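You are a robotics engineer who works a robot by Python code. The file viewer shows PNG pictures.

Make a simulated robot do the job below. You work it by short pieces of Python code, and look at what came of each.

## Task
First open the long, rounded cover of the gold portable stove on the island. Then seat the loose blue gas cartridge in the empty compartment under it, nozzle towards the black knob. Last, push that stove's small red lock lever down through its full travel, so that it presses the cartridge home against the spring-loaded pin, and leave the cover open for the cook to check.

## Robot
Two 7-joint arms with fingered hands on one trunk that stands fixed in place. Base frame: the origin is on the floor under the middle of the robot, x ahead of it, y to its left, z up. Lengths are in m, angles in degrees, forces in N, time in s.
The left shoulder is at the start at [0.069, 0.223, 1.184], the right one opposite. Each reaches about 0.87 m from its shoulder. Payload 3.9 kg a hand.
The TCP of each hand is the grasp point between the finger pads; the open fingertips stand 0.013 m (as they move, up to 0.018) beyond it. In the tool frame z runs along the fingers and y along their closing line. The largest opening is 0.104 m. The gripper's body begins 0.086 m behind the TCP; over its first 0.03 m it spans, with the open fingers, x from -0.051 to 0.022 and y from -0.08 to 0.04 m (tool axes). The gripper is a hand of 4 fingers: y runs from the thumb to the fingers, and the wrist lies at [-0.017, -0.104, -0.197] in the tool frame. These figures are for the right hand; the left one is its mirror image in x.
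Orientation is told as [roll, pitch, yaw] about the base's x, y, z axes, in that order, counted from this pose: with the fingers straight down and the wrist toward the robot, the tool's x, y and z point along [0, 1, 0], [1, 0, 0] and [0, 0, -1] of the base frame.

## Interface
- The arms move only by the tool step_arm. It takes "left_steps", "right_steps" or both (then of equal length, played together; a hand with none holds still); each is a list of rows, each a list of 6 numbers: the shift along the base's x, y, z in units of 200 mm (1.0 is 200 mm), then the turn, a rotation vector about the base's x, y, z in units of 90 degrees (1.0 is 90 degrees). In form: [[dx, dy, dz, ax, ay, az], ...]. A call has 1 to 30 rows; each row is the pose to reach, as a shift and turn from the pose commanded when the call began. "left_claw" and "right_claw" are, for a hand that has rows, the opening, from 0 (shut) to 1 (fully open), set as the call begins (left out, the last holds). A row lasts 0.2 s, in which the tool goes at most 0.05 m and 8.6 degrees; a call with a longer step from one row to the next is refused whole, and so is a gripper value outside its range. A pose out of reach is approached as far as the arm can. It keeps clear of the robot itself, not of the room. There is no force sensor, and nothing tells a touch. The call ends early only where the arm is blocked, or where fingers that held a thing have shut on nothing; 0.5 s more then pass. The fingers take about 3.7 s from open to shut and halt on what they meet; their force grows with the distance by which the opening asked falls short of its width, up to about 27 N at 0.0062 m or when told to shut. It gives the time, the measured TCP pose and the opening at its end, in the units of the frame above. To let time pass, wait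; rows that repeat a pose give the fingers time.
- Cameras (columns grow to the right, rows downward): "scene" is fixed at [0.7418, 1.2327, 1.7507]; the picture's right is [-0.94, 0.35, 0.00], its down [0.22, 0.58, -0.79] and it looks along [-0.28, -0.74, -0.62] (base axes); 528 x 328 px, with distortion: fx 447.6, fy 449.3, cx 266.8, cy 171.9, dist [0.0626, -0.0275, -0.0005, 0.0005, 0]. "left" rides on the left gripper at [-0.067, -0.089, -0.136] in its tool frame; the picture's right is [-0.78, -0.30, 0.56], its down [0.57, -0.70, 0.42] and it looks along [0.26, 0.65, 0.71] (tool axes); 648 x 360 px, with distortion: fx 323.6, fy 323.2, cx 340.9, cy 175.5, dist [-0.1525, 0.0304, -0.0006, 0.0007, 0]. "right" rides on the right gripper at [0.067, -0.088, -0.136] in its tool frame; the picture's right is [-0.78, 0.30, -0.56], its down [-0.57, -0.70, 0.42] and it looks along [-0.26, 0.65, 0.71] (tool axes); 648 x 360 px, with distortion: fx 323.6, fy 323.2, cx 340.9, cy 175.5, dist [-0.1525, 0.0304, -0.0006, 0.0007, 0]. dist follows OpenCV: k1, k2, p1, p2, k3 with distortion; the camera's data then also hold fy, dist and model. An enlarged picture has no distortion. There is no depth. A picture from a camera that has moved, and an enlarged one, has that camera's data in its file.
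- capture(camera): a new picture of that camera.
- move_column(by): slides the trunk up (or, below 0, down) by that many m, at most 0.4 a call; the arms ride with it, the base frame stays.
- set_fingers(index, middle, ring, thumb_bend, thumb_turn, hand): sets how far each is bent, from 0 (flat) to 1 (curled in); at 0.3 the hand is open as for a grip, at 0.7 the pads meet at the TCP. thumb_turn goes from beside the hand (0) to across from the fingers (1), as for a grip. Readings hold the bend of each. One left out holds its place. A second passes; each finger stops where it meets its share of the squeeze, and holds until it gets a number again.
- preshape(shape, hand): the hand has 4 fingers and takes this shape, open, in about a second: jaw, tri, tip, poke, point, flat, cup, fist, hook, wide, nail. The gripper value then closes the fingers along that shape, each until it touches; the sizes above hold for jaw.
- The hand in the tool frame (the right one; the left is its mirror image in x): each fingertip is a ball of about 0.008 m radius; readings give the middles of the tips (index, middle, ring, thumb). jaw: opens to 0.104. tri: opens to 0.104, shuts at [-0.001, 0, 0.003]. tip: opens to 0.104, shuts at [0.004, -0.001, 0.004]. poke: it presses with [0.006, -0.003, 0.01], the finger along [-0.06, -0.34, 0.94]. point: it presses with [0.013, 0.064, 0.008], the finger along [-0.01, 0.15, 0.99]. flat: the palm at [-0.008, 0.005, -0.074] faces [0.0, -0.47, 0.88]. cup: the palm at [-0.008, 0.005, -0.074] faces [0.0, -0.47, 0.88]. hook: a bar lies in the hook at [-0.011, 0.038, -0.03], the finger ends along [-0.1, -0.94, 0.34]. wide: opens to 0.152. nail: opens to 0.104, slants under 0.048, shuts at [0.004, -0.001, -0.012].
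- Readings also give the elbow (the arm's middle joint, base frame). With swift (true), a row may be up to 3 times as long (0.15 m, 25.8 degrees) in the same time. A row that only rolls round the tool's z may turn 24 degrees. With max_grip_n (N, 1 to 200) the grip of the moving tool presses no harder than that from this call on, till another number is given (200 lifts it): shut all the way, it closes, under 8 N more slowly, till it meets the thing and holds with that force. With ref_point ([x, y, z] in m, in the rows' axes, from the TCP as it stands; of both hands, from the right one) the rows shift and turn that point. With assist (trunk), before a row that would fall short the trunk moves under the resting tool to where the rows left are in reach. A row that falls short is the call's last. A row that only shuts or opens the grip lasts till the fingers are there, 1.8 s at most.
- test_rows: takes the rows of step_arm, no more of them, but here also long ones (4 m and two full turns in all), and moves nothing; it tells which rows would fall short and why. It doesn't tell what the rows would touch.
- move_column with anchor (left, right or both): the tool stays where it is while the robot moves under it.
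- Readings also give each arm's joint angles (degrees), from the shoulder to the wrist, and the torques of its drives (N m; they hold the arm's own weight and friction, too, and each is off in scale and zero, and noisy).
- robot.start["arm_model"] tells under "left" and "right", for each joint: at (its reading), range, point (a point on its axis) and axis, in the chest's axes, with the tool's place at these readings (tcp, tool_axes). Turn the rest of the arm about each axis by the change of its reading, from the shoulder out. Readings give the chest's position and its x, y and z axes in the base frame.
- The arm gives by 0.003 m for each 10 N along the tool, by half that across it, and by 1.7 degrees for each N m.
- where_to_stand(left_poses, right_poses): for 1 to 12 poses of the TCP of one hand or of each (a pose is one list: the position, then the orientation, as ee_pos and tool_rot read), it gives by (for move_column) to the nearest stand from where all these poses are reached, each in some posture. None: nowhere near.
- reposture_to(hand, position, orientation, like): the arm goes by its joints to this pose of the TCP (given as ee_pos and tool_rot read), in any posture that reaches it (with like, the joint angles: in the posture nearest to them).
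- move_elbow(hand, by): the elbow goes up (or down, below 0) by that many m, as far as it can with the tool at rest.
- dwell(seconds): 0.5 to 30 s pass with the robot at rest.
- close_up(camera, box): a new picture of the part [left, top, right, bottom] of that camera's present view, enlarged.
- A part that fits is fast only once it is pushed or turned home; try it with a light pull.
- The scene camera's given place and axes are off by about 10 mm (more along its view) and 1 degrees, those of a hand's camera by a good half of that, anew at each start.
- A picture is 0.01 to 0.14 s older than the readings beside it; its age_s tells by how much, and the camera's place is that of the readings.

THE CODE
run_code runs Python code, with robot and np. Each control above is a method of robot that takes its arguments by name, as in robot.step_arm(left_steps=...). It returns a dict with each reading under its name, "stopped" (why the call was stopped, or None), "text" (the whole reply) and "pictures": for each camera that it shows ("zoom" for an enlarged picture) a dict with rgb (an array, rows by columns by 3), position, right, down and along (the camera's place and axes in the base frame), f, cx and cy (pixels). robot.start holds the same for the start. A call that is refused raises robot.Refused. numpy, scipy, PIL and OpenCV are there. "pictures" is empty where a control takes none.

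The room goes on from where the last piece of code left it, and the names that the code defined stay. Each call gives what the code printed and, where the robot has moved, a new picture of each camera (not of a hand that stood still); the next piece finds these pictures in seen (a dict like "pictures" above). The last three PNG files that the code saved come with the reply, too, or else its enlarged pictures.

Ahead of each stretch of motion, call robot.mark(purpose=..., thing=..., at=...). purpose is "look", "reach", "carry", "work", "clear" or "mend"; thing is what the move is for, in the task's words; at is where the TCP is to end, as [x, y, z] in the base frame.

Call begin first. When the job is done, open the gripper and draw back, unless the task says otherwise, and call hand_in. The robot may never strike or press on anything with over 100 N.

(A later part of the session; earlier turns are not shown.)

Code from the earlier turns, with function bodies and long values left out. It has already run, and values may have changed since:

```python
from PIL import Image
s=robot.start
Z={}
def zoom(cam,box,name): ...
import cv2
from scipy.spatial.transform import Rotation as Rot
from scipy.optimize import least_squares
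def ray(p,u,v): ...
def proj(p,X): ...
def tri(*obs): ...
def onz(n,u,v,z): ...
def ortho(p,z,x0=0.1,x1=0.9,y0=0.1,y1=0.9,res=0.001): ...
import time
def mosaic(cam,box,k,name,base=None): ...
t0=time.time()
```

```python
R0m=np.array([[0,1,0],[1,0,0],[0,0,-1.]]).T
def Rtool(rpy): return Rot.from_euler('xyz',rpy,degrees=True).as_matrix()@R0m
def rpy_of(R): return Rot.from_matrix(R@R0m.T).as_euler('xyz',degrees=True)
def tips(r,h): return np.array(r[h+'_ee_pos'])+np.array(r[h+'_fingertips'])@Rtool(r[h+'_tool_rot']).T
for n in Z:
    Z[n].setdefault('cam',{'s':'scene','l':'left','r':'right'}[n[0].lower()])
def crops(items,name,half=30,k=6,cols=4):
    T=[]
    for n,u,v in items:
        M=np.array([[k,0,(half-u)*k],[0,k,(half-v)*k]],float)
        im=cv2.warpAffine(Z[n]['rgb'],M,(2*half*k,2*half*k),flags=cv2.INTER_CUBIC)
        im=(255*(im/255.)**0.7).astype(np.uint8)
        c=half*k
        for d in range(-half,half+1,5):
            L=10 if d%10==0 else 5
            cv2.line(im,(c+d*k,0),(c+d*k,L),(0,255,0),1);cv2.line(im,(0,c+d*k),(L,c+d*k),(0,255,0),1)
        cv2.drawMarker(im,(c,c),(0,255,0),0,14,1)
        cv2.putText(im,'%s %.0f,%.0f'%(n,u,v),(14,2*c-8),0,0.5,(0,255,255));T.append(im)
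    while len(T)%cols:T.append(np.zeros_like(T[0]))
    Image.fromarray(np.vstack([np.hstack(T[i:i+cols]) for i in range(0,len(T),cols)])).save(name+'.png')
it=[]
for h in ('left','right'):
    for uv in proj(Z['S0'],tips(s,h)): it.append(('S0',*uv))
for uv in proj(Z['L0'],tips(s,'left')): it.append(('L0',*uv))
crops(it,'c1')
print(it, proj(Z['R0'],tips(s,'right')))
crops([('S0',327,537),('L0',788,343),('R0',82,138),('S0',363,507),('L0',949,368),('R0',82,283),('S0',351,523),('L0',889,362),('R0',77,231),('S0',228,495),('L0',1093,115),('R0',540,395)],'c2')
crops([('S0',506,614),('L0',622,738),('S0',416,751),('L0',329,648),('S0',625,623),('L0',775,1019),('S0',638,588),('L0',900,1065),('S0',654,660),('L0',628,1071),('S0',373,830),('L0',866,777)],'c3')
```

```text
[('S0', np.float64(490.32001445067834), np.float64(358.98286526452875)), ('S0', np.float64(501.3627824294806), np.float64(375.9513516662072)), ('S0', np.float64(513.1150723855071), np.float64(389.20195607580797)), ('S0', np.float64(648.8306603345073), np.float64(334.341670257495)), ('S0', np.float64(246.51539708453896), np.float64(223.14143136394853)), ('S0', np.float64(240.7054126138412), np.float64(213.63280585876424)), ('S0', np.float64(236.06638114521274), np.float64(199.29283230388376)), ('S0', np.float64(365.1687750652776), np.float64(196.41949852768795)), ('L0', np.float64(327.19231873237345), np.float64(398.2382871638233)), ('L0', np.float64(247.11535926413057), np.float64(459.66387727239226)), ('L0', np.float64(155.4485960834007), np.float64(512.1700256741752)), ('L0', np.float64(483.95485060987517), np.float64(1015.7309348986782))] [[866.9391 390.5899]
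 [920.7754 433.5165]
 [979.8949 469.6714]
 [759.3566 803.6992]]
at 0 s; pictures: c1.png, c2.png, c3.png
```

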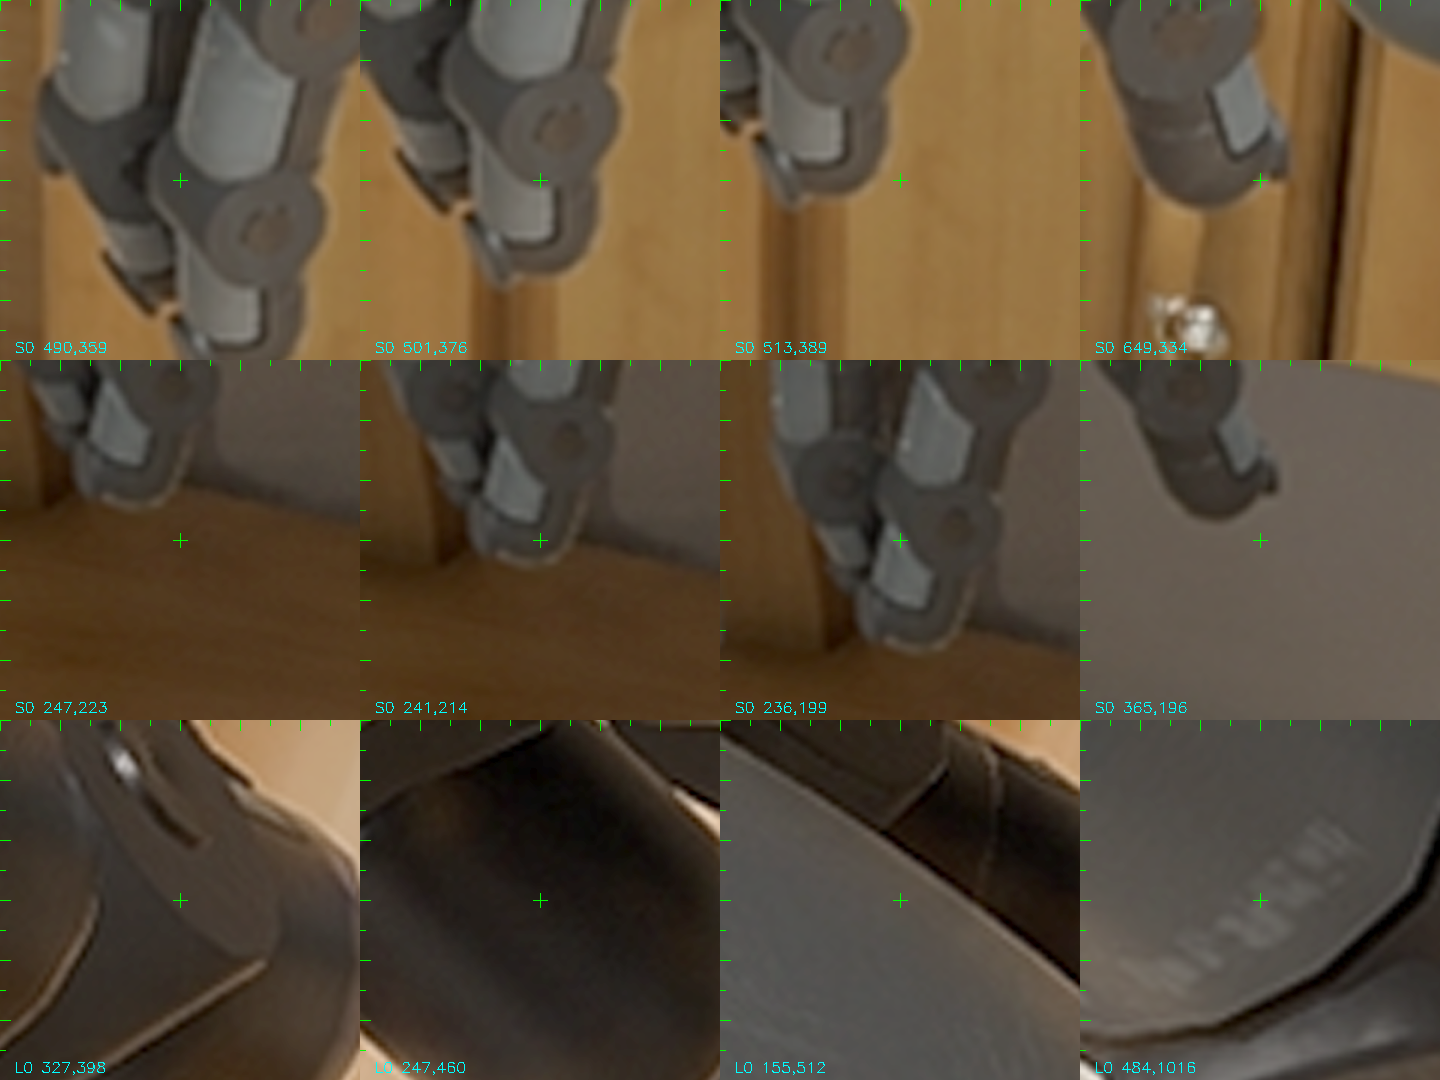

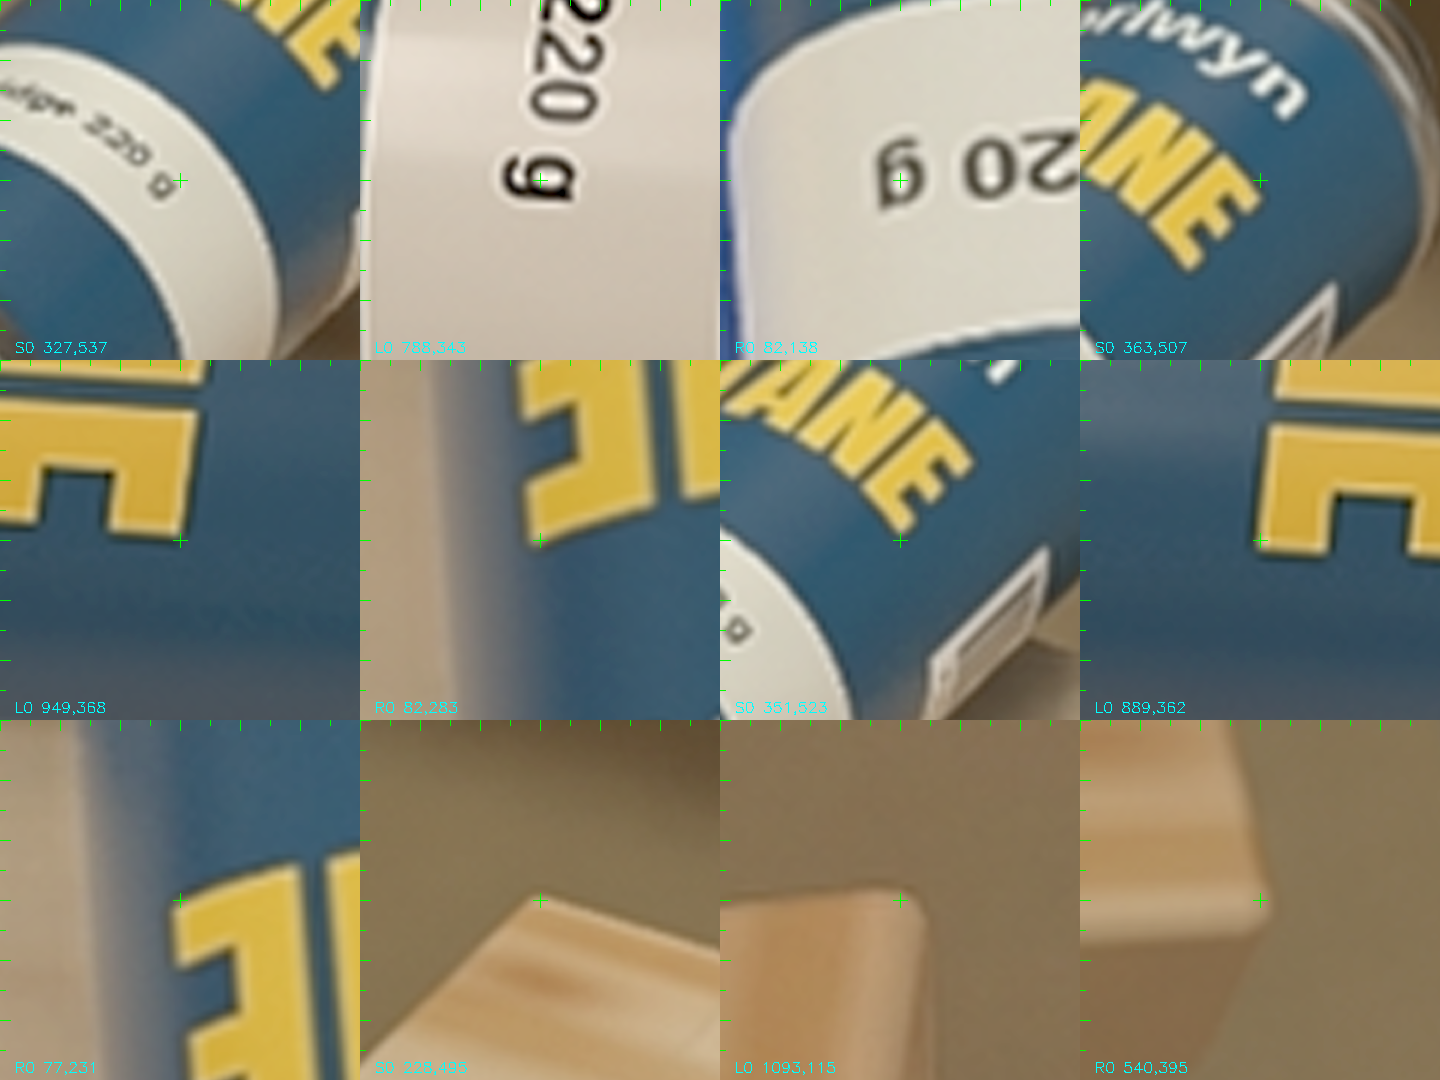

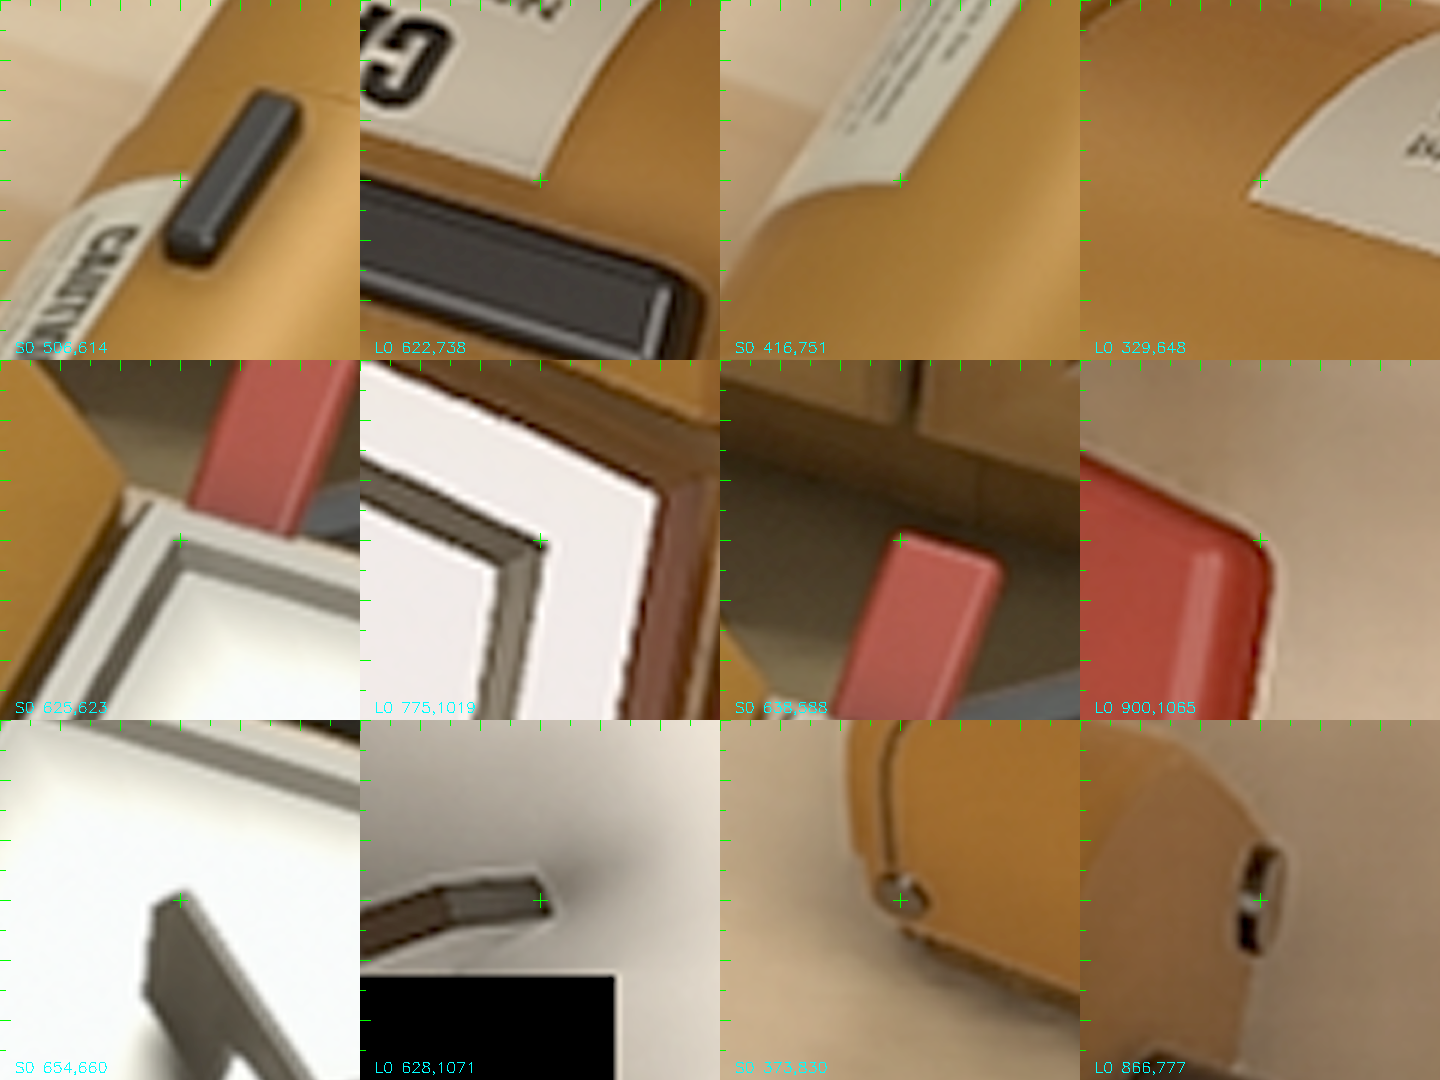

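```python
CAL={c:np.zeros(6) for c in ('scene','left','right')}
def cor(p,cal=None):
    if isinstance(p,str): p=Z[p]
    c=(cal or CAL)[p['cam']]
    R=np.c_[p['right'],p['down'],p['along']];U,_,Vt=np.linalg.svd(R);R=U@Vt
    R2=R@Rot.from_rotvec(c[3:]).as_matrix()
    q=dict(p);q.update(position=p['position']+R@c[:3],right=R2[:,0],down=R2[:,1],along=R2[:,2]);return q
tl,tr=tips(s,'left'),tips(s,'right')
KN=[('S0',501.1,382,tl[2],2),('S0',640.1,329,tl[3],2),('S0',239,209.8,tr[0],2),('S0',357.9,185.4,tr[3],2),
    ('L0',325,407,tl[0],5),('L0',252,467,tl[1],5),('R0',899,381,tr[0],4),('R0',951,423,tr[1],4),('R0',1010,459,tr[2],4)]
PT={'g':[('S0',324.3,537.7),('L0',789.8,342.6),('R0',82.2,138.3)],
'Etop':[('S0',363.3,510),('L0',949,367.5),('R0',80.3,284)],
'Ebot':[('S0',351.3,522.2),('L0',888.3,363.7),('R0',75.7,232)],
'labr':[('S0',415.8,751.5),('L0',327,650.8)],
'plate_in':[('S0',625,623),('L0',776.3,1019.8)],
'plate_in2':[('S0',626.5,628),('L0',767.8,1023.8)],
'plate_out':[('S0',620.7,616.7),('L0',794.8,1011.3)],
'tabf':[('s_tab',179,136),('l_tab',341,273)],'tabr':[('s_tab',149,180),('l_tab',193,228)],
'noz':[('l_can',580,228),('r_can',152,344)],
'seam':[('s_tab',322,243),('l_knob',45,184)]}
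FL=[('L0',u,v) for u,v in [(1278,157),(1258,384),(1235,648),(1204,959),(797,45),(627,75),(490,99),(375,119)]]+\
   [('R0',u,v) for u,v in [(156,815),(451,716),(645,655),(784,609),(889,577),(419,526),(608,496),(743,475),(848,460),(572,358),(705,356),(808,355),(541,236),(670,249),(773,259),(513,125),(639,151),(692,836)]]+\
   [('S0',72,516),('S0',163,433),('S0',297,470)]
for f in FL: 
    X=onz(*f,0);print(f,X[:2], Rot.from_euler('z',-45,degrees=True).apply(X)[:2])
```

```text
('L0', 1278, 157) [ 1.0466 -0.3912] [ 0.4634 -1.0167]
('L0', 1258, 384) [ 0.809  -0.1577] [ 0.4605 -0.6836]
('L0', 1235, 648) [0.5732 0.0738] [ 0.4575 -0.3531]
('L0', 1204, 959) [0.3403 0.3064] [ 0.4573 -0.0239]
('L0', 797, 45) [ 1.7612 -0.1595] [ 1.1326 -1.3581]
('L0', 627, 75) [1.9991 0.0778] [ 1.4686 -1.3585]
('L0', 490, 99) [2.2382 0.3155] [ 1.8057 -1.3595]
('L0', 375, 119) [2.4836 0.5589] [ 2.1514 -1.361 ]
('R0', 156, 815) [0.3369 0.2976] [ 0.4486 -0.0277]
('R0', 451, 716) [0.5784 0.0623] [ 0.4531 -0.3649]
('R0', 645, 655) [ 0.8122 -0.1759] [ 0.4499 -0.6987]
('R0', 784, 609) [ 1.0521 -0.4134] [ 0.4516 -1.0362]
('R0', 889, 577) [ 1.2882 -0.6566] [ 0.4466 -1.3752]
('R0', 419, 526) [0.8147 0.2979] [ 0.7867 -0.3655]
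('R0', 608, 496) [1.0573 0.0579] [ 0.7886 -0.7067]
('R0', 743, 475) [ 1.2951 -0.1787] [ 0.7894 -1.0422]
('R0', 848, 460) [ 1.5349 -0.4229] [ 0.7863 -1.3844]
('R0', 572, 358) [1.2965 0.2979] [ 1.1274 -0.7061]
('R0', 705, 356) [1.5353 0.0596] [ 1.1277 -1.0435]
('R0', 808, 355) [ 1.7733 -0.1806] [ 1.1262 -1.3816]
('R0', 541, 236) [1.5376 0.5372] [ 1.4671 -0.7074]
('R0', 670, 249) [1.7745 0.3004] [ 1.4672 -1.0423]
('R0', 773, 259) [2.0179 0.0593] [ 1.4688 -1.385 ]
('R0', 513, 125) [1.7856 0.7826] [ 1.816  -0.7092]
('R0', 639, 151) [2.0204 0.5434] [ 1.8129 -1.0445]
('R0', 692, 836) [ 0.5754 -0.4139] [ 0.1141 -0.6996]
('S0', 72, 516) [ 0.7975 -1.159 ] [-0.2556 -1.3835]
('S0', 163, 433) [ 0.5666 -1.3988] [-0.5884 -1.3898]
('S0', 297, 470) [ 0.315  -1.1513] [-0.5914 -1.0368]
at 0 s; pictures: none, as the robot has not moved
```

```python
FI=[np.round((Rot.from_euler('z',-45,degrees=True).apply(onz(*f,0))[:2]-[0.455,-0.026])/0.337) for f in FL]
PLANE=set()
def tric(*obs,cal=None): return tri(*[(cor(n,cal),u,v) for n,u,v in obs])
def solve(verbose=True):
    global CAL,P3,G
    names=list(PT)
    def unpack(x): return {c:x[6*i:6*i+6] for i,c in enumerate(('scene','left','right'))}
    def res(x):
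        cal=unpack(x);g=x[18:23];C={}
        def cam(n):
            if n not in C:C[n]=cor(n,cal)
            return C[n]
        r=[cal['scene']/([.007,.007,.012]+[.012]*3),cal['left']/([.005]*3+[.008]*3),cal['right']/([.005]*3+[.008]*3)]
        for n,u,v,X,sg in KN:r.append((proj(cam(n),X)[0]-[u,v])/sg)
        Rg=Rot.from_euler('z',g[3]).as_matrix()
        for (n,u,v),ij in zip(FL,FI):
            X=Rg@np.r_[g[:2]+ij*g[2],0];r.append((proj(cam(n),X)[0]-[u,v])/2)
        for k in names:
            X=tri(*[(cam(n),u,v) for n,u,v in PT[k]])[0]
            for n,u,v in PT[k]:r.append((proj(cam(n),X)[0]-[u,v])/max(1,cam(n)['f']*0.0005/np.linalg.norm(X-cam(n)['position'])))
            if k in PLANE:r.append([(X[2]-g[4])/0.001])
        r.append([(g[4]-.92)/1])
        return np.concatenate(r)
    x0=np.r_[CAL['scene'],CAL['left'],CAL['right'],0.455,-0.026,0.337,np.pi/4,0.92]
    o=least_squares(res,x0,loss='soft_l1',x_scale=0.01)
    CAL=unpack(o.x);G=o.x[18:]
    P3={k:tric(*PT[k])[0] for k in names}
    print(CAL,G,'cost',o.cost,len(o.fun));print('sd',np.sqrt(np.diag(np.linalg.inv(o.jac.T@o.jac))))
    if verbose:
        for k in names:
            if not k.startswith('_'):print(k,*tric(*PT[k]))
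solve()
```

```text
{'scene': array([ 0.0125, -0.0018,  0.0199, -0.0055, -0.0038, -0.0094]), 'left': array([-0.0023, -0.0025, -0.0105, -0.0045,  0.0112, -0.0003]), 'right': array([-0.0084,  0.002 ,  0.0024, -0.0083, -0.0046, -0.008 ])} [ 0.4356 -0.0192  0.3338  0.7883  0.92  ] cost 18.449891993931026 145
sd [0.0033 0.0023 0.0056 0.0022 0.003  0.0044 0.0012 0.0011 0.0016 0.0035 0.0032 0.0027 0.0014 0.0009 0.0019 0.0029 0.0043 0.0028 0.0038 0.0038 0.001
 0.0035 1.    ]
g [0.5553 0.3442 1.0116] [0.0002, 0.0001, 0.0001]
Etop [0.5105 0.3043 0.9998] [0.0002, 0.0003, 0.0003]
Ebot [0.5257 0.3201 1.0021] [0.0001, 0.0001, 0.0001]
labr [0.555  0.6026 1.0161] [0.0001, 0.0001]
plate_in [0.3425 0.4972 0.9796] [0.0002, 0.0002]
plate_in2 [0.3428 0.5011 0.9774] [0.0001, 0.0001]
plate_out [0.3427 0.4896 0.98  ] [0.0002, 0.0002]
tabf [0.4297 0.4866 1.0223] [0.0, 0.0]
tabr [0.4498 0.5068 1.0226] [0.0002, 0.0002]
noz [0.4793 0.2358 0.9709] [0.0006, 0.0006]
seam [0.3815 0.5226 0.9804] [0.0002, 0.0002]
at 0 s; pictures: none, as the robot has not moved
```

```python
def onzc(n,u,v,z): return onz(cor(n),u,v,z)
def hp(im):
    g=cv2.cvtColor(im,cv2.COLOR_RGB2GRAY).astype(np.float32);return cv2.GaussianBlur(g,(0,0),1)-cv2.GaussianBlur(g,(0,0),8)
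def rect(p,o,a,b,na,nb,res):
    A,B=np.meshgrid(np.arange(na)*res,np.arange(nb)*res)
    P=o+A.reshape(-1,1)*a+B.reshape(-1,1)*b
    uv=proj(p,P).reshape(nb,na,2).astype(np.float32)
    return cv2.remap(p['rgb'],uv[...,0],uv[...,1],cv2.INTER_CUBIC)
for o in ([0.65,0.44],[0.72,0.42],[0.46,0.37]):
    sc=[]
    zs=np.arange(0.89,0.95,0.001)
    n=100 if o[0]>.5 else 55
    for z in zs:
        a,b=[hp(rect(cor(nm),np.r_[o,z],np.array([1,0,0]),np.array([0,1,0]),n,n,0.001)) for nm in('S0','L0')]
        sc.append(np.corrcoef(a.ravel(),b.ravel())[0,1])
    print(o,zs[np.argmax(sc)],max(sc))
A=onzc('S0',620.7,616.7,.98);B=onzc('S0',486,852,.98);print(A,B,np.degrees(np.arctan2(*(B-A)[1::-1])),np.linalg.norm(B-A))
A=onzc('L0',794.8,1011.3,.98);B=onzc('L0',470,867,.98);print(A,B,np.degrees(np.arctan2(*(B-A)[1::-1])))
A=onzc('L0',622,738,1.0161);B=P3['labr'];print(A,B,np.degrees(np.arctan2(*(B-A)[1::-1])))
zoom('scene',[255,235,343,290],'s_mid')
zoom('left',[385,255,493,315],'l_seam')
zoom('left',[400,300,508,360],'l_seam2')
for n in Z: Z[n].setdefault('cam',{'s':'scene','l':'left','r':'right'}[n[0].lower()])
```

```text
[0.65, 0.44] 0.9430000000000001 0.9942339223932477
[0.72, 0.42] 0.9430000000000001 0.9701992090278254
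[0.46, 0.37] 0.9430000000000001 0.9880499870822275
[0.3428 0.4896 0.98  ] [0.5283 0.6752 0.98  ] 45.03316852128203 0.2624292489221749
[0.3425 0.4897 0.98  ] [0.4416 0.5875 0.98  ] 44.62553849723352
[0.4435 0.4906 1.0161] [0.555  0.6026 1.0161] 45.12895000208576
s_mid (328, 528, 3) {'position': array([0.7418, 1.2327, 1.7507]), 'right': array([-0.9355,  0.3534,  0.    ]), 'down': array([ 0.2174,  0.5754, -0.7884]), 'along': array([-0.2786, -0.7376, -0.6151]), 'f': 2692.1, 'cx': 70.8, 'cy': -376.9, 'age_s': 0.088}
l_seam (359, 648, 3) {'position': array([0.3098, 0.4073, 1.3838]), 'right': array([-0.2981, -0.775 , -0.5572]), 'down': array([-0.7005,  0.5742, -0.4239]), 'along': array([ 0.6485,  0.2639, -0.714 ]), 'f': 1691.9, 'cx': -217.5, 'cy': -421.5, 'age_s': 0.044}
l_seam2 (359, 648, 3) {'position': array([0.3098, 0.4073, 1.3838]), 'right': array([-0.2981, -0.775 , -0.5572]), 'down': array([-0.7005,  0.5742, -0.4239]), 'along': array([ 0.6485,  0.2639, -0.714 ]), 'f': 1534.7, 'cx': -257.4, 'cy': -609.0, 'age_s': 0.044}
at 0 s; pictures: s_mid.png, l_seam.png, l_seam2.png
```

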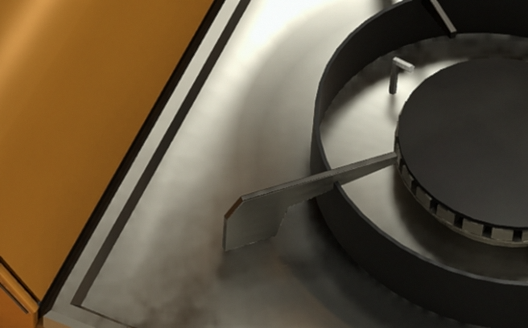

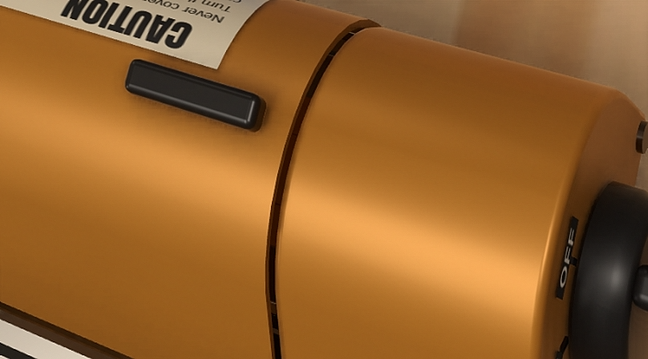

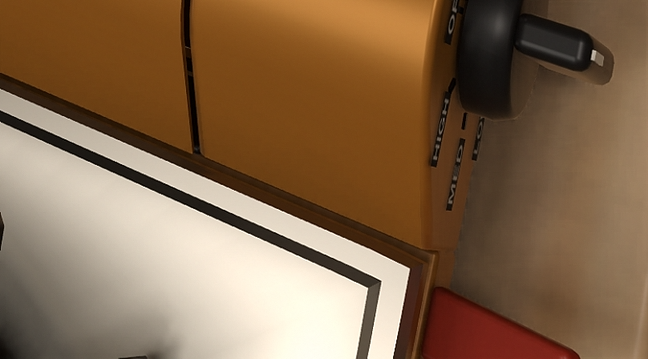

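```python
ea=np.array([1,1,0])/2**.5;eb=np.array([1,-1,0])/2**.5;ez=np.array([0,0,1.])
O=np.array([0.3427,0.4896,0])
def W(a,b,z): return O+a*ea+b*eb+z*ez
def S(X): X=np.asarray(X)-O;return np.stack([X@ea,X@eb,X@ez],-1)
def ona(n,u,v,a):
    o,d=ray(cor(n),u,v);return S(o+d*(a-S(o)[0])/(d@ea))
def onb(n,u,v,b):
    o,d=ray(cor(n),u,v);return S(o+d*(b-S(o)[1])/(d@eb))
for k in P3:print(k,S(P3[k]))
for a in (0.262,0.265,0.268,0.271):print('pin rear',ona('S0',373.3,829.2,a))
for a in (0,-0.003,-0.006,-0.009):print('pin front',ona('L0',867,777,a))
for uv in [(710,711),(690,733),(675,760),(662,795),(654,840),(655,880),(660,937)]:print('seam',ona('L0',*uv,0.0508))
im=rect(cor('s_rear'),W(0.266,-0.02,1.04),eb,-ez,650,500,0.0002)
for i in range(0,650,50):cv2.line(im,(i,0),(i,500),(0,255,0),1);cv2.putText(im,'%d'%(i/5-20),(i+2,12),0,0.4,(255,255,255))
for i in range(0,500,50):cv2.line(im,(0,i),(650,i),(0,255,0),1);cv2.putText(im,'%d'%(1040-i/5),(2,i-2),0,0.4,(255,255,255))
Image.fromarray(im).save('prof.png')
print('tab top corners',[S(onzc('l_tab',u,v,1.0225)) for u,v in [(197,213),(186,246),(348,259),(337,294)]])
print('tab base rear',ona('s_tab',152,194,0.0893),ona('s_tab',141,190,0.0893))
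print('support',tric(('S0',654.7,658.7),('L0',612.5,1071.5)),S(tric(('S0',654.7,658.7),('L0',612.5,1071.5))[0]))
print('lever',S(tric(('S0',638.5,587.5),('L0',893,1066))[0]),S(tric(('S0',654,592),('L0',888,1113))[0]))
```

```text
g [0.0475 0.2531 1.0116]
Etop [-0.0123  0.2496  0.9998]
Ebot [0.0095 0.2492 1.0021]
labr [0.23   0.0702 1.0161]
plate_in [ 0.0053 -0.0055  0.9796]
plate_in2 [ 0.0082 -0.0081  0.9774]
plate_out [ 0.   -0.    0.98]
tabf [0.0594 0.0636 1.0223]
tabr [0.0879 0.0636 1.0226]
noz [-0.0829  0.2761  0.9709]
seam [0.0508 0.0041 0.9804]
pin rear [0.262  0.0903 0.9557]
pin rear [0.265  0.0884 0.9602]
pin rear [0.268  0.0864 0.9647]
pin rear [0.271  0.0845 0.9691]
pin front [0.     0.0914 0.9377]
pin front [-0.003   0.0894  0.9536]
pin front [-0.006   0.0874  0.9694]
pin front [-0.009   0.0854  0.9853]
seam [0.0508 0.0937 0.9883]
seam [0.0508 0.081  1.0044]
seam [0.0508 0.0686 1.013 ]
seam [0.0508 0.0545 1.0171]
seam [0.0508 0.0382 1.0137]
seam [0.0508 0.0247 1.0025]
seam [0.0508 0.0052 0.982 ]
tab top corners [array([0.0879, 0.0662, 1.0225]), array([0.0882, 0.06  , 1.0225]), array([0.0588, 0.0662, 1.0225]), array([0.0591, 0.06  , 1.0225])]
tab base rear [0.0893 0.0617 1.0172] [0.0893 0.0665 1.0174]
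support (array([0.347 , 0.5572, 0.9956]), [0.0016, 0.0016]) [ 0.0508 -0.0447  0.9956]
lever [-0.033  -0.003   0.9869] [-0.0338 -0.0167  0.9864]
at 0 s; pictures: prof.png
```

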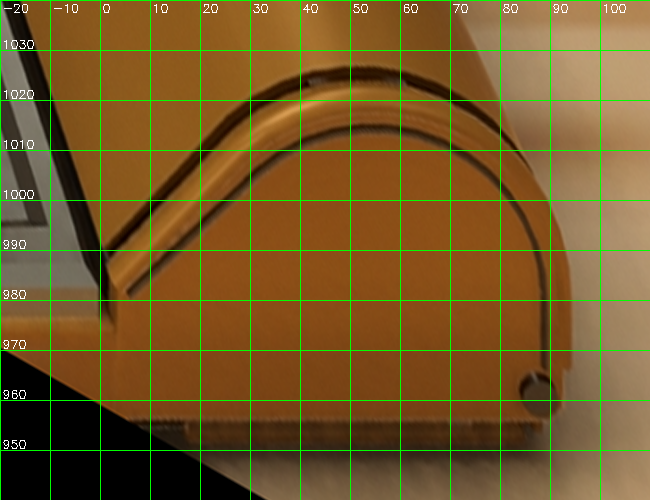

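```python
SIL=[('L0',720,254),('L0',900,258),('L0',1070,261),('L0',710,392),('L0',850,404),('L0',1050,422),
     ('R0',52,100),('R0',62,240),('R0',73,370),('R0',263,140),('R0',277,250),('R0',293,370),
     ('S0',270,533),('S0',330,478),('S0',325,587),('S0',380,533)]
def fitcyl(SIL,x0):
    def res(x):
        c=W(0,x[0],x[1]);ax=ea+x[2]*eb+x[3]*ez
        r=[]
        for n,u,v in SIL:
            o,d=ray(cor(n),u,v);m=np.cross(d,ax);m/=np.linalg.norm(m);r.append(abs((o-c)@m)-x[4])
        return r
    o=least_squares(res,x0);print(o.x,o.fun);return o.x
x=fitcyl(SIL,[0.262,0.975,-0.17,0.05,0.032])
cc=W(0,x[0],x[1]);cax=ea+x[2]*eb+x[3]*ez;cax/=np.linalg.norm(cax);crad=x[4]
print(cc,cax,np.degrees(np.arctan2(cax[1],cax[0])),np.degrees(np.arcsin(cax[2])))
def oncyl(n,u,v,c,ax,r):
    o,d=ray(cor(n),u,v);M=np.eye(3)-np.outer(ax,ax);p=M@(o-c);q=M@d
    t=(-p@q-np.sqrt((p@q)**2-(q@q)*(p@p-r*r)))/(q@q);return (o+t*d-c)@ax
print('noz',(P3['noz']-cc)@cax,P3['noz']-cc-cax*((P3['noz']-cc)@cax),'base',oncyl('L0',679,330,cc,cax,crad),'shoulder',oncyl('L0',1100,345,cc,cax,crad),'collar',oncyl('L0',1162,347,cc,cax,0.017))
print('band',oncyl('L0',759,330,cc,cax,crad),oncyl('L0',821,330,cc,cax,crad))
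H0=W(0.0735,0.0886,0.9595)
def cov(P,th): return H0+Rot.from_rotvec(ea*np.radians(th)).apply(P-H0)
Pg=W(0.0735,0.064,1.028)
poses=[[*Pg,0,12,-45],[*cov(Pg,30),0,42,-45],[*cov(Pg,60),0,72,-45],[*cov(Pg,90),0,72,-45],[*(cc+0.02*cax),4,0,-35],[*W(0.17,0.055,0.985),0,0,-45],[*W(0.17,0.055,1.08),0,0,-45],[*W(-0.028,-0.01,0.99),0,-25,45],[*W(-0.028,-0.01,0.96),0,-25,45]]
poses=[[float(v) for v in p] for p in poses]
print(robot.where_to_stand(left_poses=poses)['text'])
for p in poses: print(np.round(p,3),robot.where_to_stand(left_poses=[p])['text'])
zoom('right',[5,150,113,210],'r_noz');Z['r_noz']['cam']='right'
```

```text
[ 0.2754  0.9809 -0.0125  0.1197  0.0328] [ 0.     -0.0004 -0.0004  0.0002 -0.0003 -0.0004 -0.0002 -0.0001 -0.0005 -0.     -0.0004 -0.0005  0.0004  0.0013  0.0001  0.0012]
[0.5374 0.2949 0.9809] [0.6933 0.7108 0.1188] 45.71480976810964 6.823361165434399
noz -0.08351727550070855 [-0.0002  0.0002 -0.0001] base 0.09921680605695873 shoulder -0.05675067539194587 collar -0.07624656662457792
band 0.06425202583244802 0.03919432747518983
by: 0.1
[  0.44    0.496   1.028   0.     12.    -45.   ] by: 0.0
[  0.466   0.47    1.031   0.     42.    -45.   ] by: 0.0
[  0.491   0.446   1.015   0.     72.    -45.   ] by: 0.0
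[  0.506   0.43    0.984   0.     72.    -45.   ] by: 0.0
[  0.551   0.309   0.983   4.      0.    -35.   ] by: 0.0
[  0.502   0.571   0.985   0.      0.    -45.   ] by: 0.0
[  0.502   0.571   1.08    0.      0.    -45.   ] by: 0.1
[  0.316   0.477   0.99    0.    -25.     45.   ] by: 0.1
[  0.316   0.477   0.96    0.    -25.     45.   ] by: 0.1
r_noz (359, 648, 3) {'position': array([0.4034, 0.1082, 1.3211]), 'right': array([ 0.2963, -0.7759,  0.557 ]), 'down': array([-0.7005, -0.5729, -0.4254]), 'along': array([ 0.6492, -0.2641, -0.7133]), 'f': 1349.4, 'cx': 1681.9, 'cy': 155.5, 'age_s': 0.033}
at 0 s; pictures: scene, r_noz.png
```

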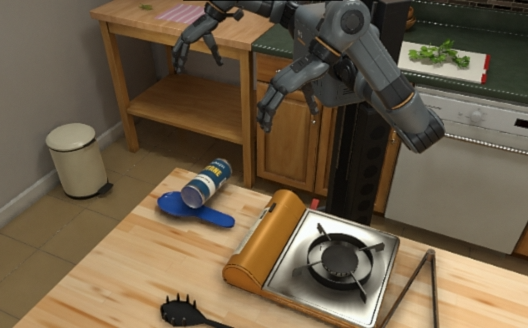

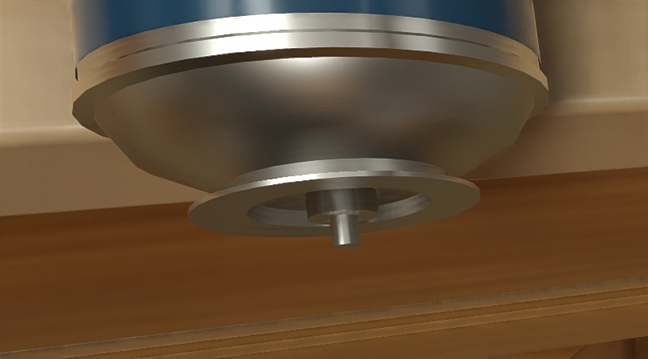

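```python
AM=s['arm_model']['left'];q0=np.array(AM['at']);QR=np.array(AM['range'])
def fk(q):
    R=np.eye(3);t=np.zeros(3);pts=[]
    for i in range(7):
        p=np.array(AM['point'][i]);a=np.array(AM['axis'][i])
        pts.append(R@p+t)
        Ri=Rot.from_rotvec(a*np.radians(q[i]-q0[i])).as_matrix()
        t=R@(p-Ri@p)+t;R=R@Ri
    return R@np.array(AM['tcp'])+t,R@np.array(AM['tool_axes']).T,np.array(pts)
def ik(P,R,h,qi=q0):
    mid=QR.mean(1);hw=(QR[:,1]-QR[:,0])/2
    def res(q):
        p,r,_=fk(q)
        return np.r_[(p+[0,0,h]-P)*1000,Rot.from_matrix(r@R.T).as_rotvec()*300,((q-mid)/hw)**4*0.5]
    o=least_squares(res,np.clip(qi,QR[:,0]+1,QR[:,1]-1),bounds=QR.T,max_nfev=60)
    return o.x,np.linalg.norm(o.fun[:6])
for dh in (0,0.1,0.2):
    print(dh)
    for p in poses:
        q,e=ik(np.array(p[:3]),Rtool(p[3:]),1.1835+dh);print('  ',np.round(p,2),np.round(q),round(e,1),np.round(fk(q)[2][3]+[0,0,1.1835+dh],2))
```

```text
0
   [  0.44   0.5    1.03   0.    12.   -45.  ] [-17.  87.  29. 105. 106. -83. -36.] 0.0 [0.06 0.51 1.18]
   [  0.47   0.47   1.03   0.    42.   -45.  ] [ 45.  92. -38. 102.  95. -98. -21.] 0.0 [0.17 0.5  1.22]
   [  0.49   0.45   1.02   0.    72.   -45.  ] [  95.   71. -106.   87.   99. -103.  -16.] 0.0 [0.28 0.42 1.28]
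   [  0.51   0.43   0.98   0.    72.   -45.  ] [  85.   67.  -96.   83.   94. -105.  -15.] 0.0 [0.3  0.42 1.24]
   [  0.55   0.31   0.98   4.     0.   -35.  ] [ 17.  82. -15. 120.  79. -58.   2.] 0.0 [0.14 0.5  1.15]
   [  0.5    0.57   0.98   0.     0.   -45.  ] [  9.  79.   7.  77. 106. -82. -55.] 0.0 [0.12 0.51 1.14]
   [  0.5    0.57   1.08   0.     0.   -45.  ] [ 18.  91.   1.  74. 116. -86. -53.] 0.0 [0.13 0.51 1.2 ]
   [  0.32   0.48   0.99   0.   -25.    45.  ] [-66.  53.  22. 144. -17. -55.  92.] 48.4 [-0.15  0.43  1.14]
   [  0.32   0.48   0.96   0.   -25.    45.  ] [-66.  52.  17. 144. -22. -55.  93.] 29.0 [-0.15  0.42  1.13]
0.1
   [  0.44   0.5    1.03   0.    12.   -45.  ] [-13.  75.  18. 106.  93. -78. -38.] 0.0 [0.06 0.51 1.22]
   [  0.47   0.47   1.03   0.    42.   -45.  ] [ 32.  84. -35. 102.  85. -90. -21.] 0.0 [0.17 0.5  1.27]
   [  0.49   0.45   1.02   0.    72.   -45.  ] [  84.   65. -107.   83.   95.  -94.  -14.] 0.0 [0.3  0.41 1.33]
   [  0.51   0.43   0.98   0.    72.   -45.  ] [  79.   59. -103.   76.   94.  -93.  -14.] 0.0 [0.32 0.4  1.3 ]
   [  0.55   0.31   0.98   4.     0.   -35.  ] [ 12.  74. -23. 116.  67. -50.   0.] 0.0 [0.14 0.49 1.2 ]
   [  0.5    0.57   0.98   0.     0.   -45.  ] [  8.  70.   4.  73.  99. -77. -62.] 0.0 [0.13 0.49 1.19]
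   [  0.5    0.57   1.08   0.     0.   -45.  ] [  9.  79.   7.  77. 106. -82. -56.] 0.0 [0.12 0.51 1.24]
   [  0.32   0.48   0.99   0.   -25.    45.  ] [-50.  11.   8. 141. -26. -47.  53.] 0.0 [-0.15  0.26  1.08]
   [  0.32   0.48   0.96   0.   -25.    45.  ] [-50.   9.   7. 136. -30. -42.  55.] 0.0 [-0.15  0.25  1.08]
0.2
   [  0.44   0.5    1.03   0.    12.   -45.  ] [ -8.  58.  11. 101.  77. -79. -45.] 0.0 [0.06 0.47 1.24]
   [  0.47   0.47   1.03   0.    42.   -45.  ] [ 28.  76. -41.  96.  76. -82. -22.] 0.0 [0.18 0.49 1.33]
   [  0.49   0.45   1.02   0.    72.   -45.  ] [ 68.  57. -96.  72.  86. -90. -15.] 0.0 [0.31 0.4  1.35]
   [  0.51   0.43   0.98   0.    72.   -45.  ] [ 66.  48. -98.  61.  87. -88. -17.] 0.0 [0.33 0.37 1.33]
   [  0.55   0.31   0.98   4.     0.   -35.  ] [ 11.  65. -32. 107.  58. -42.  -3.] 0.0 [0.14 0.47 1.26]
   [  0.5    0.57   0.98   0.     0.   -45.  ] [ 12.  59.   0.  62.  93. -73. -71.] 0.0 [0.15 0.47 1.25]
   [  0.5    0.57   1.08   0.     0.   -45.  ] [  8.  69.   4.  73.  99. -77. -62.] 0.0 [0.13 0.49 1.29]
   [  0.32   0.48   0.99   0.   -25.    45.  ] [-48.   7.   5. 123. -42. -33.  67.] 0.0 [-0.14  0.24  1.17]
   [  0.32   0.48   0.96   0.   -25.    45.  ] [-47.   8.   5. 117. -48. -30.  75.] 0.0 [-0.13  0.24  1.17]
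at 0 s; pictures: none, as the robot has not moved
```

```python
from scipy.spatial.transform import Slerp
from scipy.interpolate import CubicSpline, PchipInterpolator
CP=np.array(s['left_ee_pos']);CR=Rtool([0,0,0]);LAST=s
def rows_of(poses):
    return [[float(v) for v in np.r_[(P-CP)/0.2,np.degrees(Rot.from_matrix(R@CR.T).as_rotvec())/90]] for P,R in poses]
def path(wps,v=0.025,w=5.5,nmin=2):
    Ps=np.array([CP]+[p for p,_ in wps]);Ws=np.array([np.zeros(3)]+[Rot.from_matrix(R@CR.T).as_rotvec() for _,R in wps])
    seg=np.maximum(np.maximum(np.linalg.norm(np.diff(Ps,axis=0),axis=1)/v,np.degrees(np.linalg.norm(np.diff(Ws,axis=0),axis=1))/w),1e-3)
    t=np.r_[0,np.cumsum(seg)];f=PchipInterpolator(t,np.c_[S(Ps),Ws])
    n=min(30,max(nmin,int(np.ceil(t[-1]*1.1))))
    u=np.arange(1,n+1)/n;u=0.3*u+0.7*(3*u**2-2*u**3)
    return [(W(*y[:3]),Rot.from_rotvec(y[3:]).as_matrix()@CR) for y in f(u*t[-1])]
def show(r):
    global LAST;LAST=r
    print('t',r['time_s'],'stopped',r['stopped'],'| S',S(r['left_ee_pos']),'cmd',S(CP),'rot',r['left_tool_rot'],np.round(rpy_of(CR),1),'w',r['left_width'])
    print(' bend',r['left_bend'],'q',r['left_joint angles'],'tq',r['left_joint torques'],'chest',r['chest position'])
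    print(' tips tool',r['left_fingertips']);print(' tips S',S(tips(r,'left')).round(4).tolist())
def go(poses,claw=None,**kw):
    global CP,CR
    if claw is not None:kw['left_claw']=float(claw)
    r=robot.step_arm(left_steps=rows_of(poses),**kw)
    if r['stopped']:
        print(r['text']);CP=np.array(r['left_ee_pos']);CR=Rtool(r['left_tool_rot'])
    else: CP,CR=poses[-1]
    show(r);return r
def test(poses): print(robot.test_rows(left_steps=rows_of(poses))['text'])
def mark(p,t,X): robot.mark(purpose=p,thing=t,at=[round(float(v),4) for v in X])
def zoom(cam,box,name):
    p=dict(robot.close_up(camera=cam,box=[int(v) for v in box])['pictures']['zoom']);p['cam']=cam;Z[name]=p
    Image.fromarray(p['rgb']).save(name+'.png');return p
Rg=Rtool([0,6,-45])
Pg=W(0.0735+0.002,0.0631,1.018)
Ph=Pg-Rg[:,2]*0.03
pp=path([(Ph,Rg)]);test(pp)
mark('reach','cover of the stove',Pg)
show(robot.preshape(shape='nail',hand='left'))
r=go(pp,claw=0.022/0.104)
```

```text
every row is in reach
left fingertips at the last pose, as now bent (base frame): [[0.477, 0.446, 1.038], [0.493, 0.462, 1.037], [0.511, 0.479, 1.041], [0.402, 0.538, 1.053]]
t 0.9 stopped None | S [0.0286 0.0494 1.2487] cmd [0.0287 0.0495 1.2487] rot [0.0, 0.0, 0.1] [0. 0. 0.] w 0.0982
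 bend [0.32, 0.9, 0.92, 0.3, 0.98] q [-4.0, 82.0, 55.7, 115.8, 91.6, -105.5, 19.1] tq [7.28, 11.76, 5.8, -1.31, -0.91, 0.79, 0.11] chest [-0.0006, 0.0007, 1.1835]
 tips tool [[-0.0112, 0.0582, 0.0031], [0.0115, -0.0026, -0.0414], [0.0299, -0.0078, -0.049], [0.0, -0.06, 0.0013]]
 tips S [[0.062, 0.0984, 1.2456], [0.0349, 0.0394, 1.2901], [0.0442, 0.0227, 1.2977], [-0.0139, 0.0071, 1.2474]]
t 3.5 stopped None | S [0.0757 0.0663 1.0479] cmd [0.0755 0.0662 1.0478] rot [-0.1, 6.0, -45.1] [  0.   6. -45.] w 0.0221
 bend [0.72, 0.93, 0.95, 0.5, 1.0] q [-6.6, 74.2, 31.9, 104.6, 99.3, -93.1, -34.8] tq [8.61, 12.42, 9.04, 1.3, -0.56, 0.62, 0.17] chest [-0.0005, 0.0007, 1.1832]
 tips tool [[-0.0087, 0.0167, -0.0124], [0.0107, -0.0028, -0.046], [0.0302, -0.0073, -0.0541], [-0.0005, -0.0208, -0.0135]]
 tips S [[0.067, 0.0842, 1.0585], [0.0864, 0.0684, 1.0939], [0.106, 0.0648, 1.1024], [0.0752, 0.0471, 1.0635]]
at 3 s; pictures: scene, left
```

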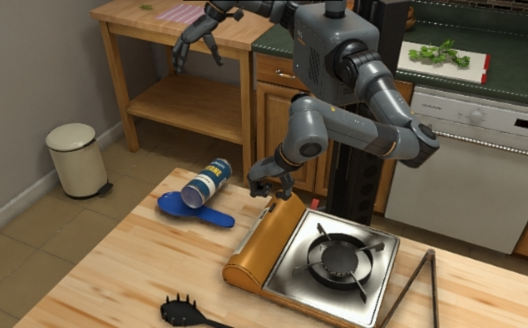

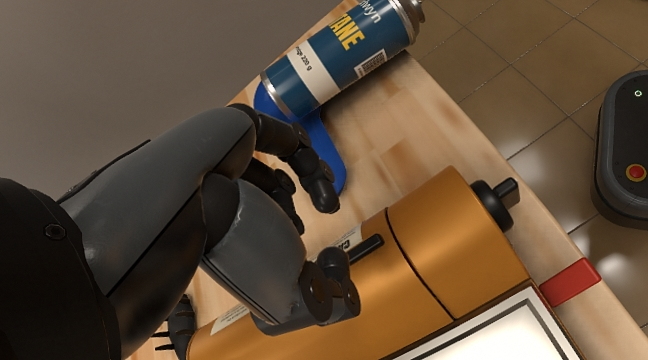

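```python
mosaic('left',[200,0,648,360],3,'L1')
zoom('scene',[228,165,316,220],'s1')
print(proj(cor('s1'),tips(r,'left')),proj(cor('L1'),tips(r,'left')))
ks=['g','Etop','Ebot','labr','plate_in','plate_in2','plate_out','tabf','seam']
it=[('L1',*proj(cor('L1'),P3[k])[0]) for k in ks]+[('L1',*proj(cor('L1'),X)[0]) for X in (W(-0.033,-0.003,0.9869),W(-0.0338,-0.0167,0.9864))]
crops(it,'c1');print(np.array([i[1:] for i in it]))
```

```text
L1 (1307, 1606, 3) 12
[[226.1391 153.1909]
 [242.9435 123.8207]
 [229.8413 139.7811]
 [305.3685 183.0225]] [[434.7679 708.0065]
 [245.1852 792.9163]
 [117.1122 869.5249]
 [454.9697 906.7369]]
[[ 385.4794  297.4627]
 [ 557.8318  199.4392]
 [ 498.9155  242.8178]
 [  53.567  1150.5798]
 [1097.2585 1033.9797]
 [1092.4763 1055.5098]
 [1102.9141  991.4322]
 [ 595.9174  819.3423]
 [ 846.7849 1093.2295]
 [1301.6272  911.9561]
 [1377.8175  987.5204]]
at 3 s; pictures: L1.png, s1.png, c1.png
```

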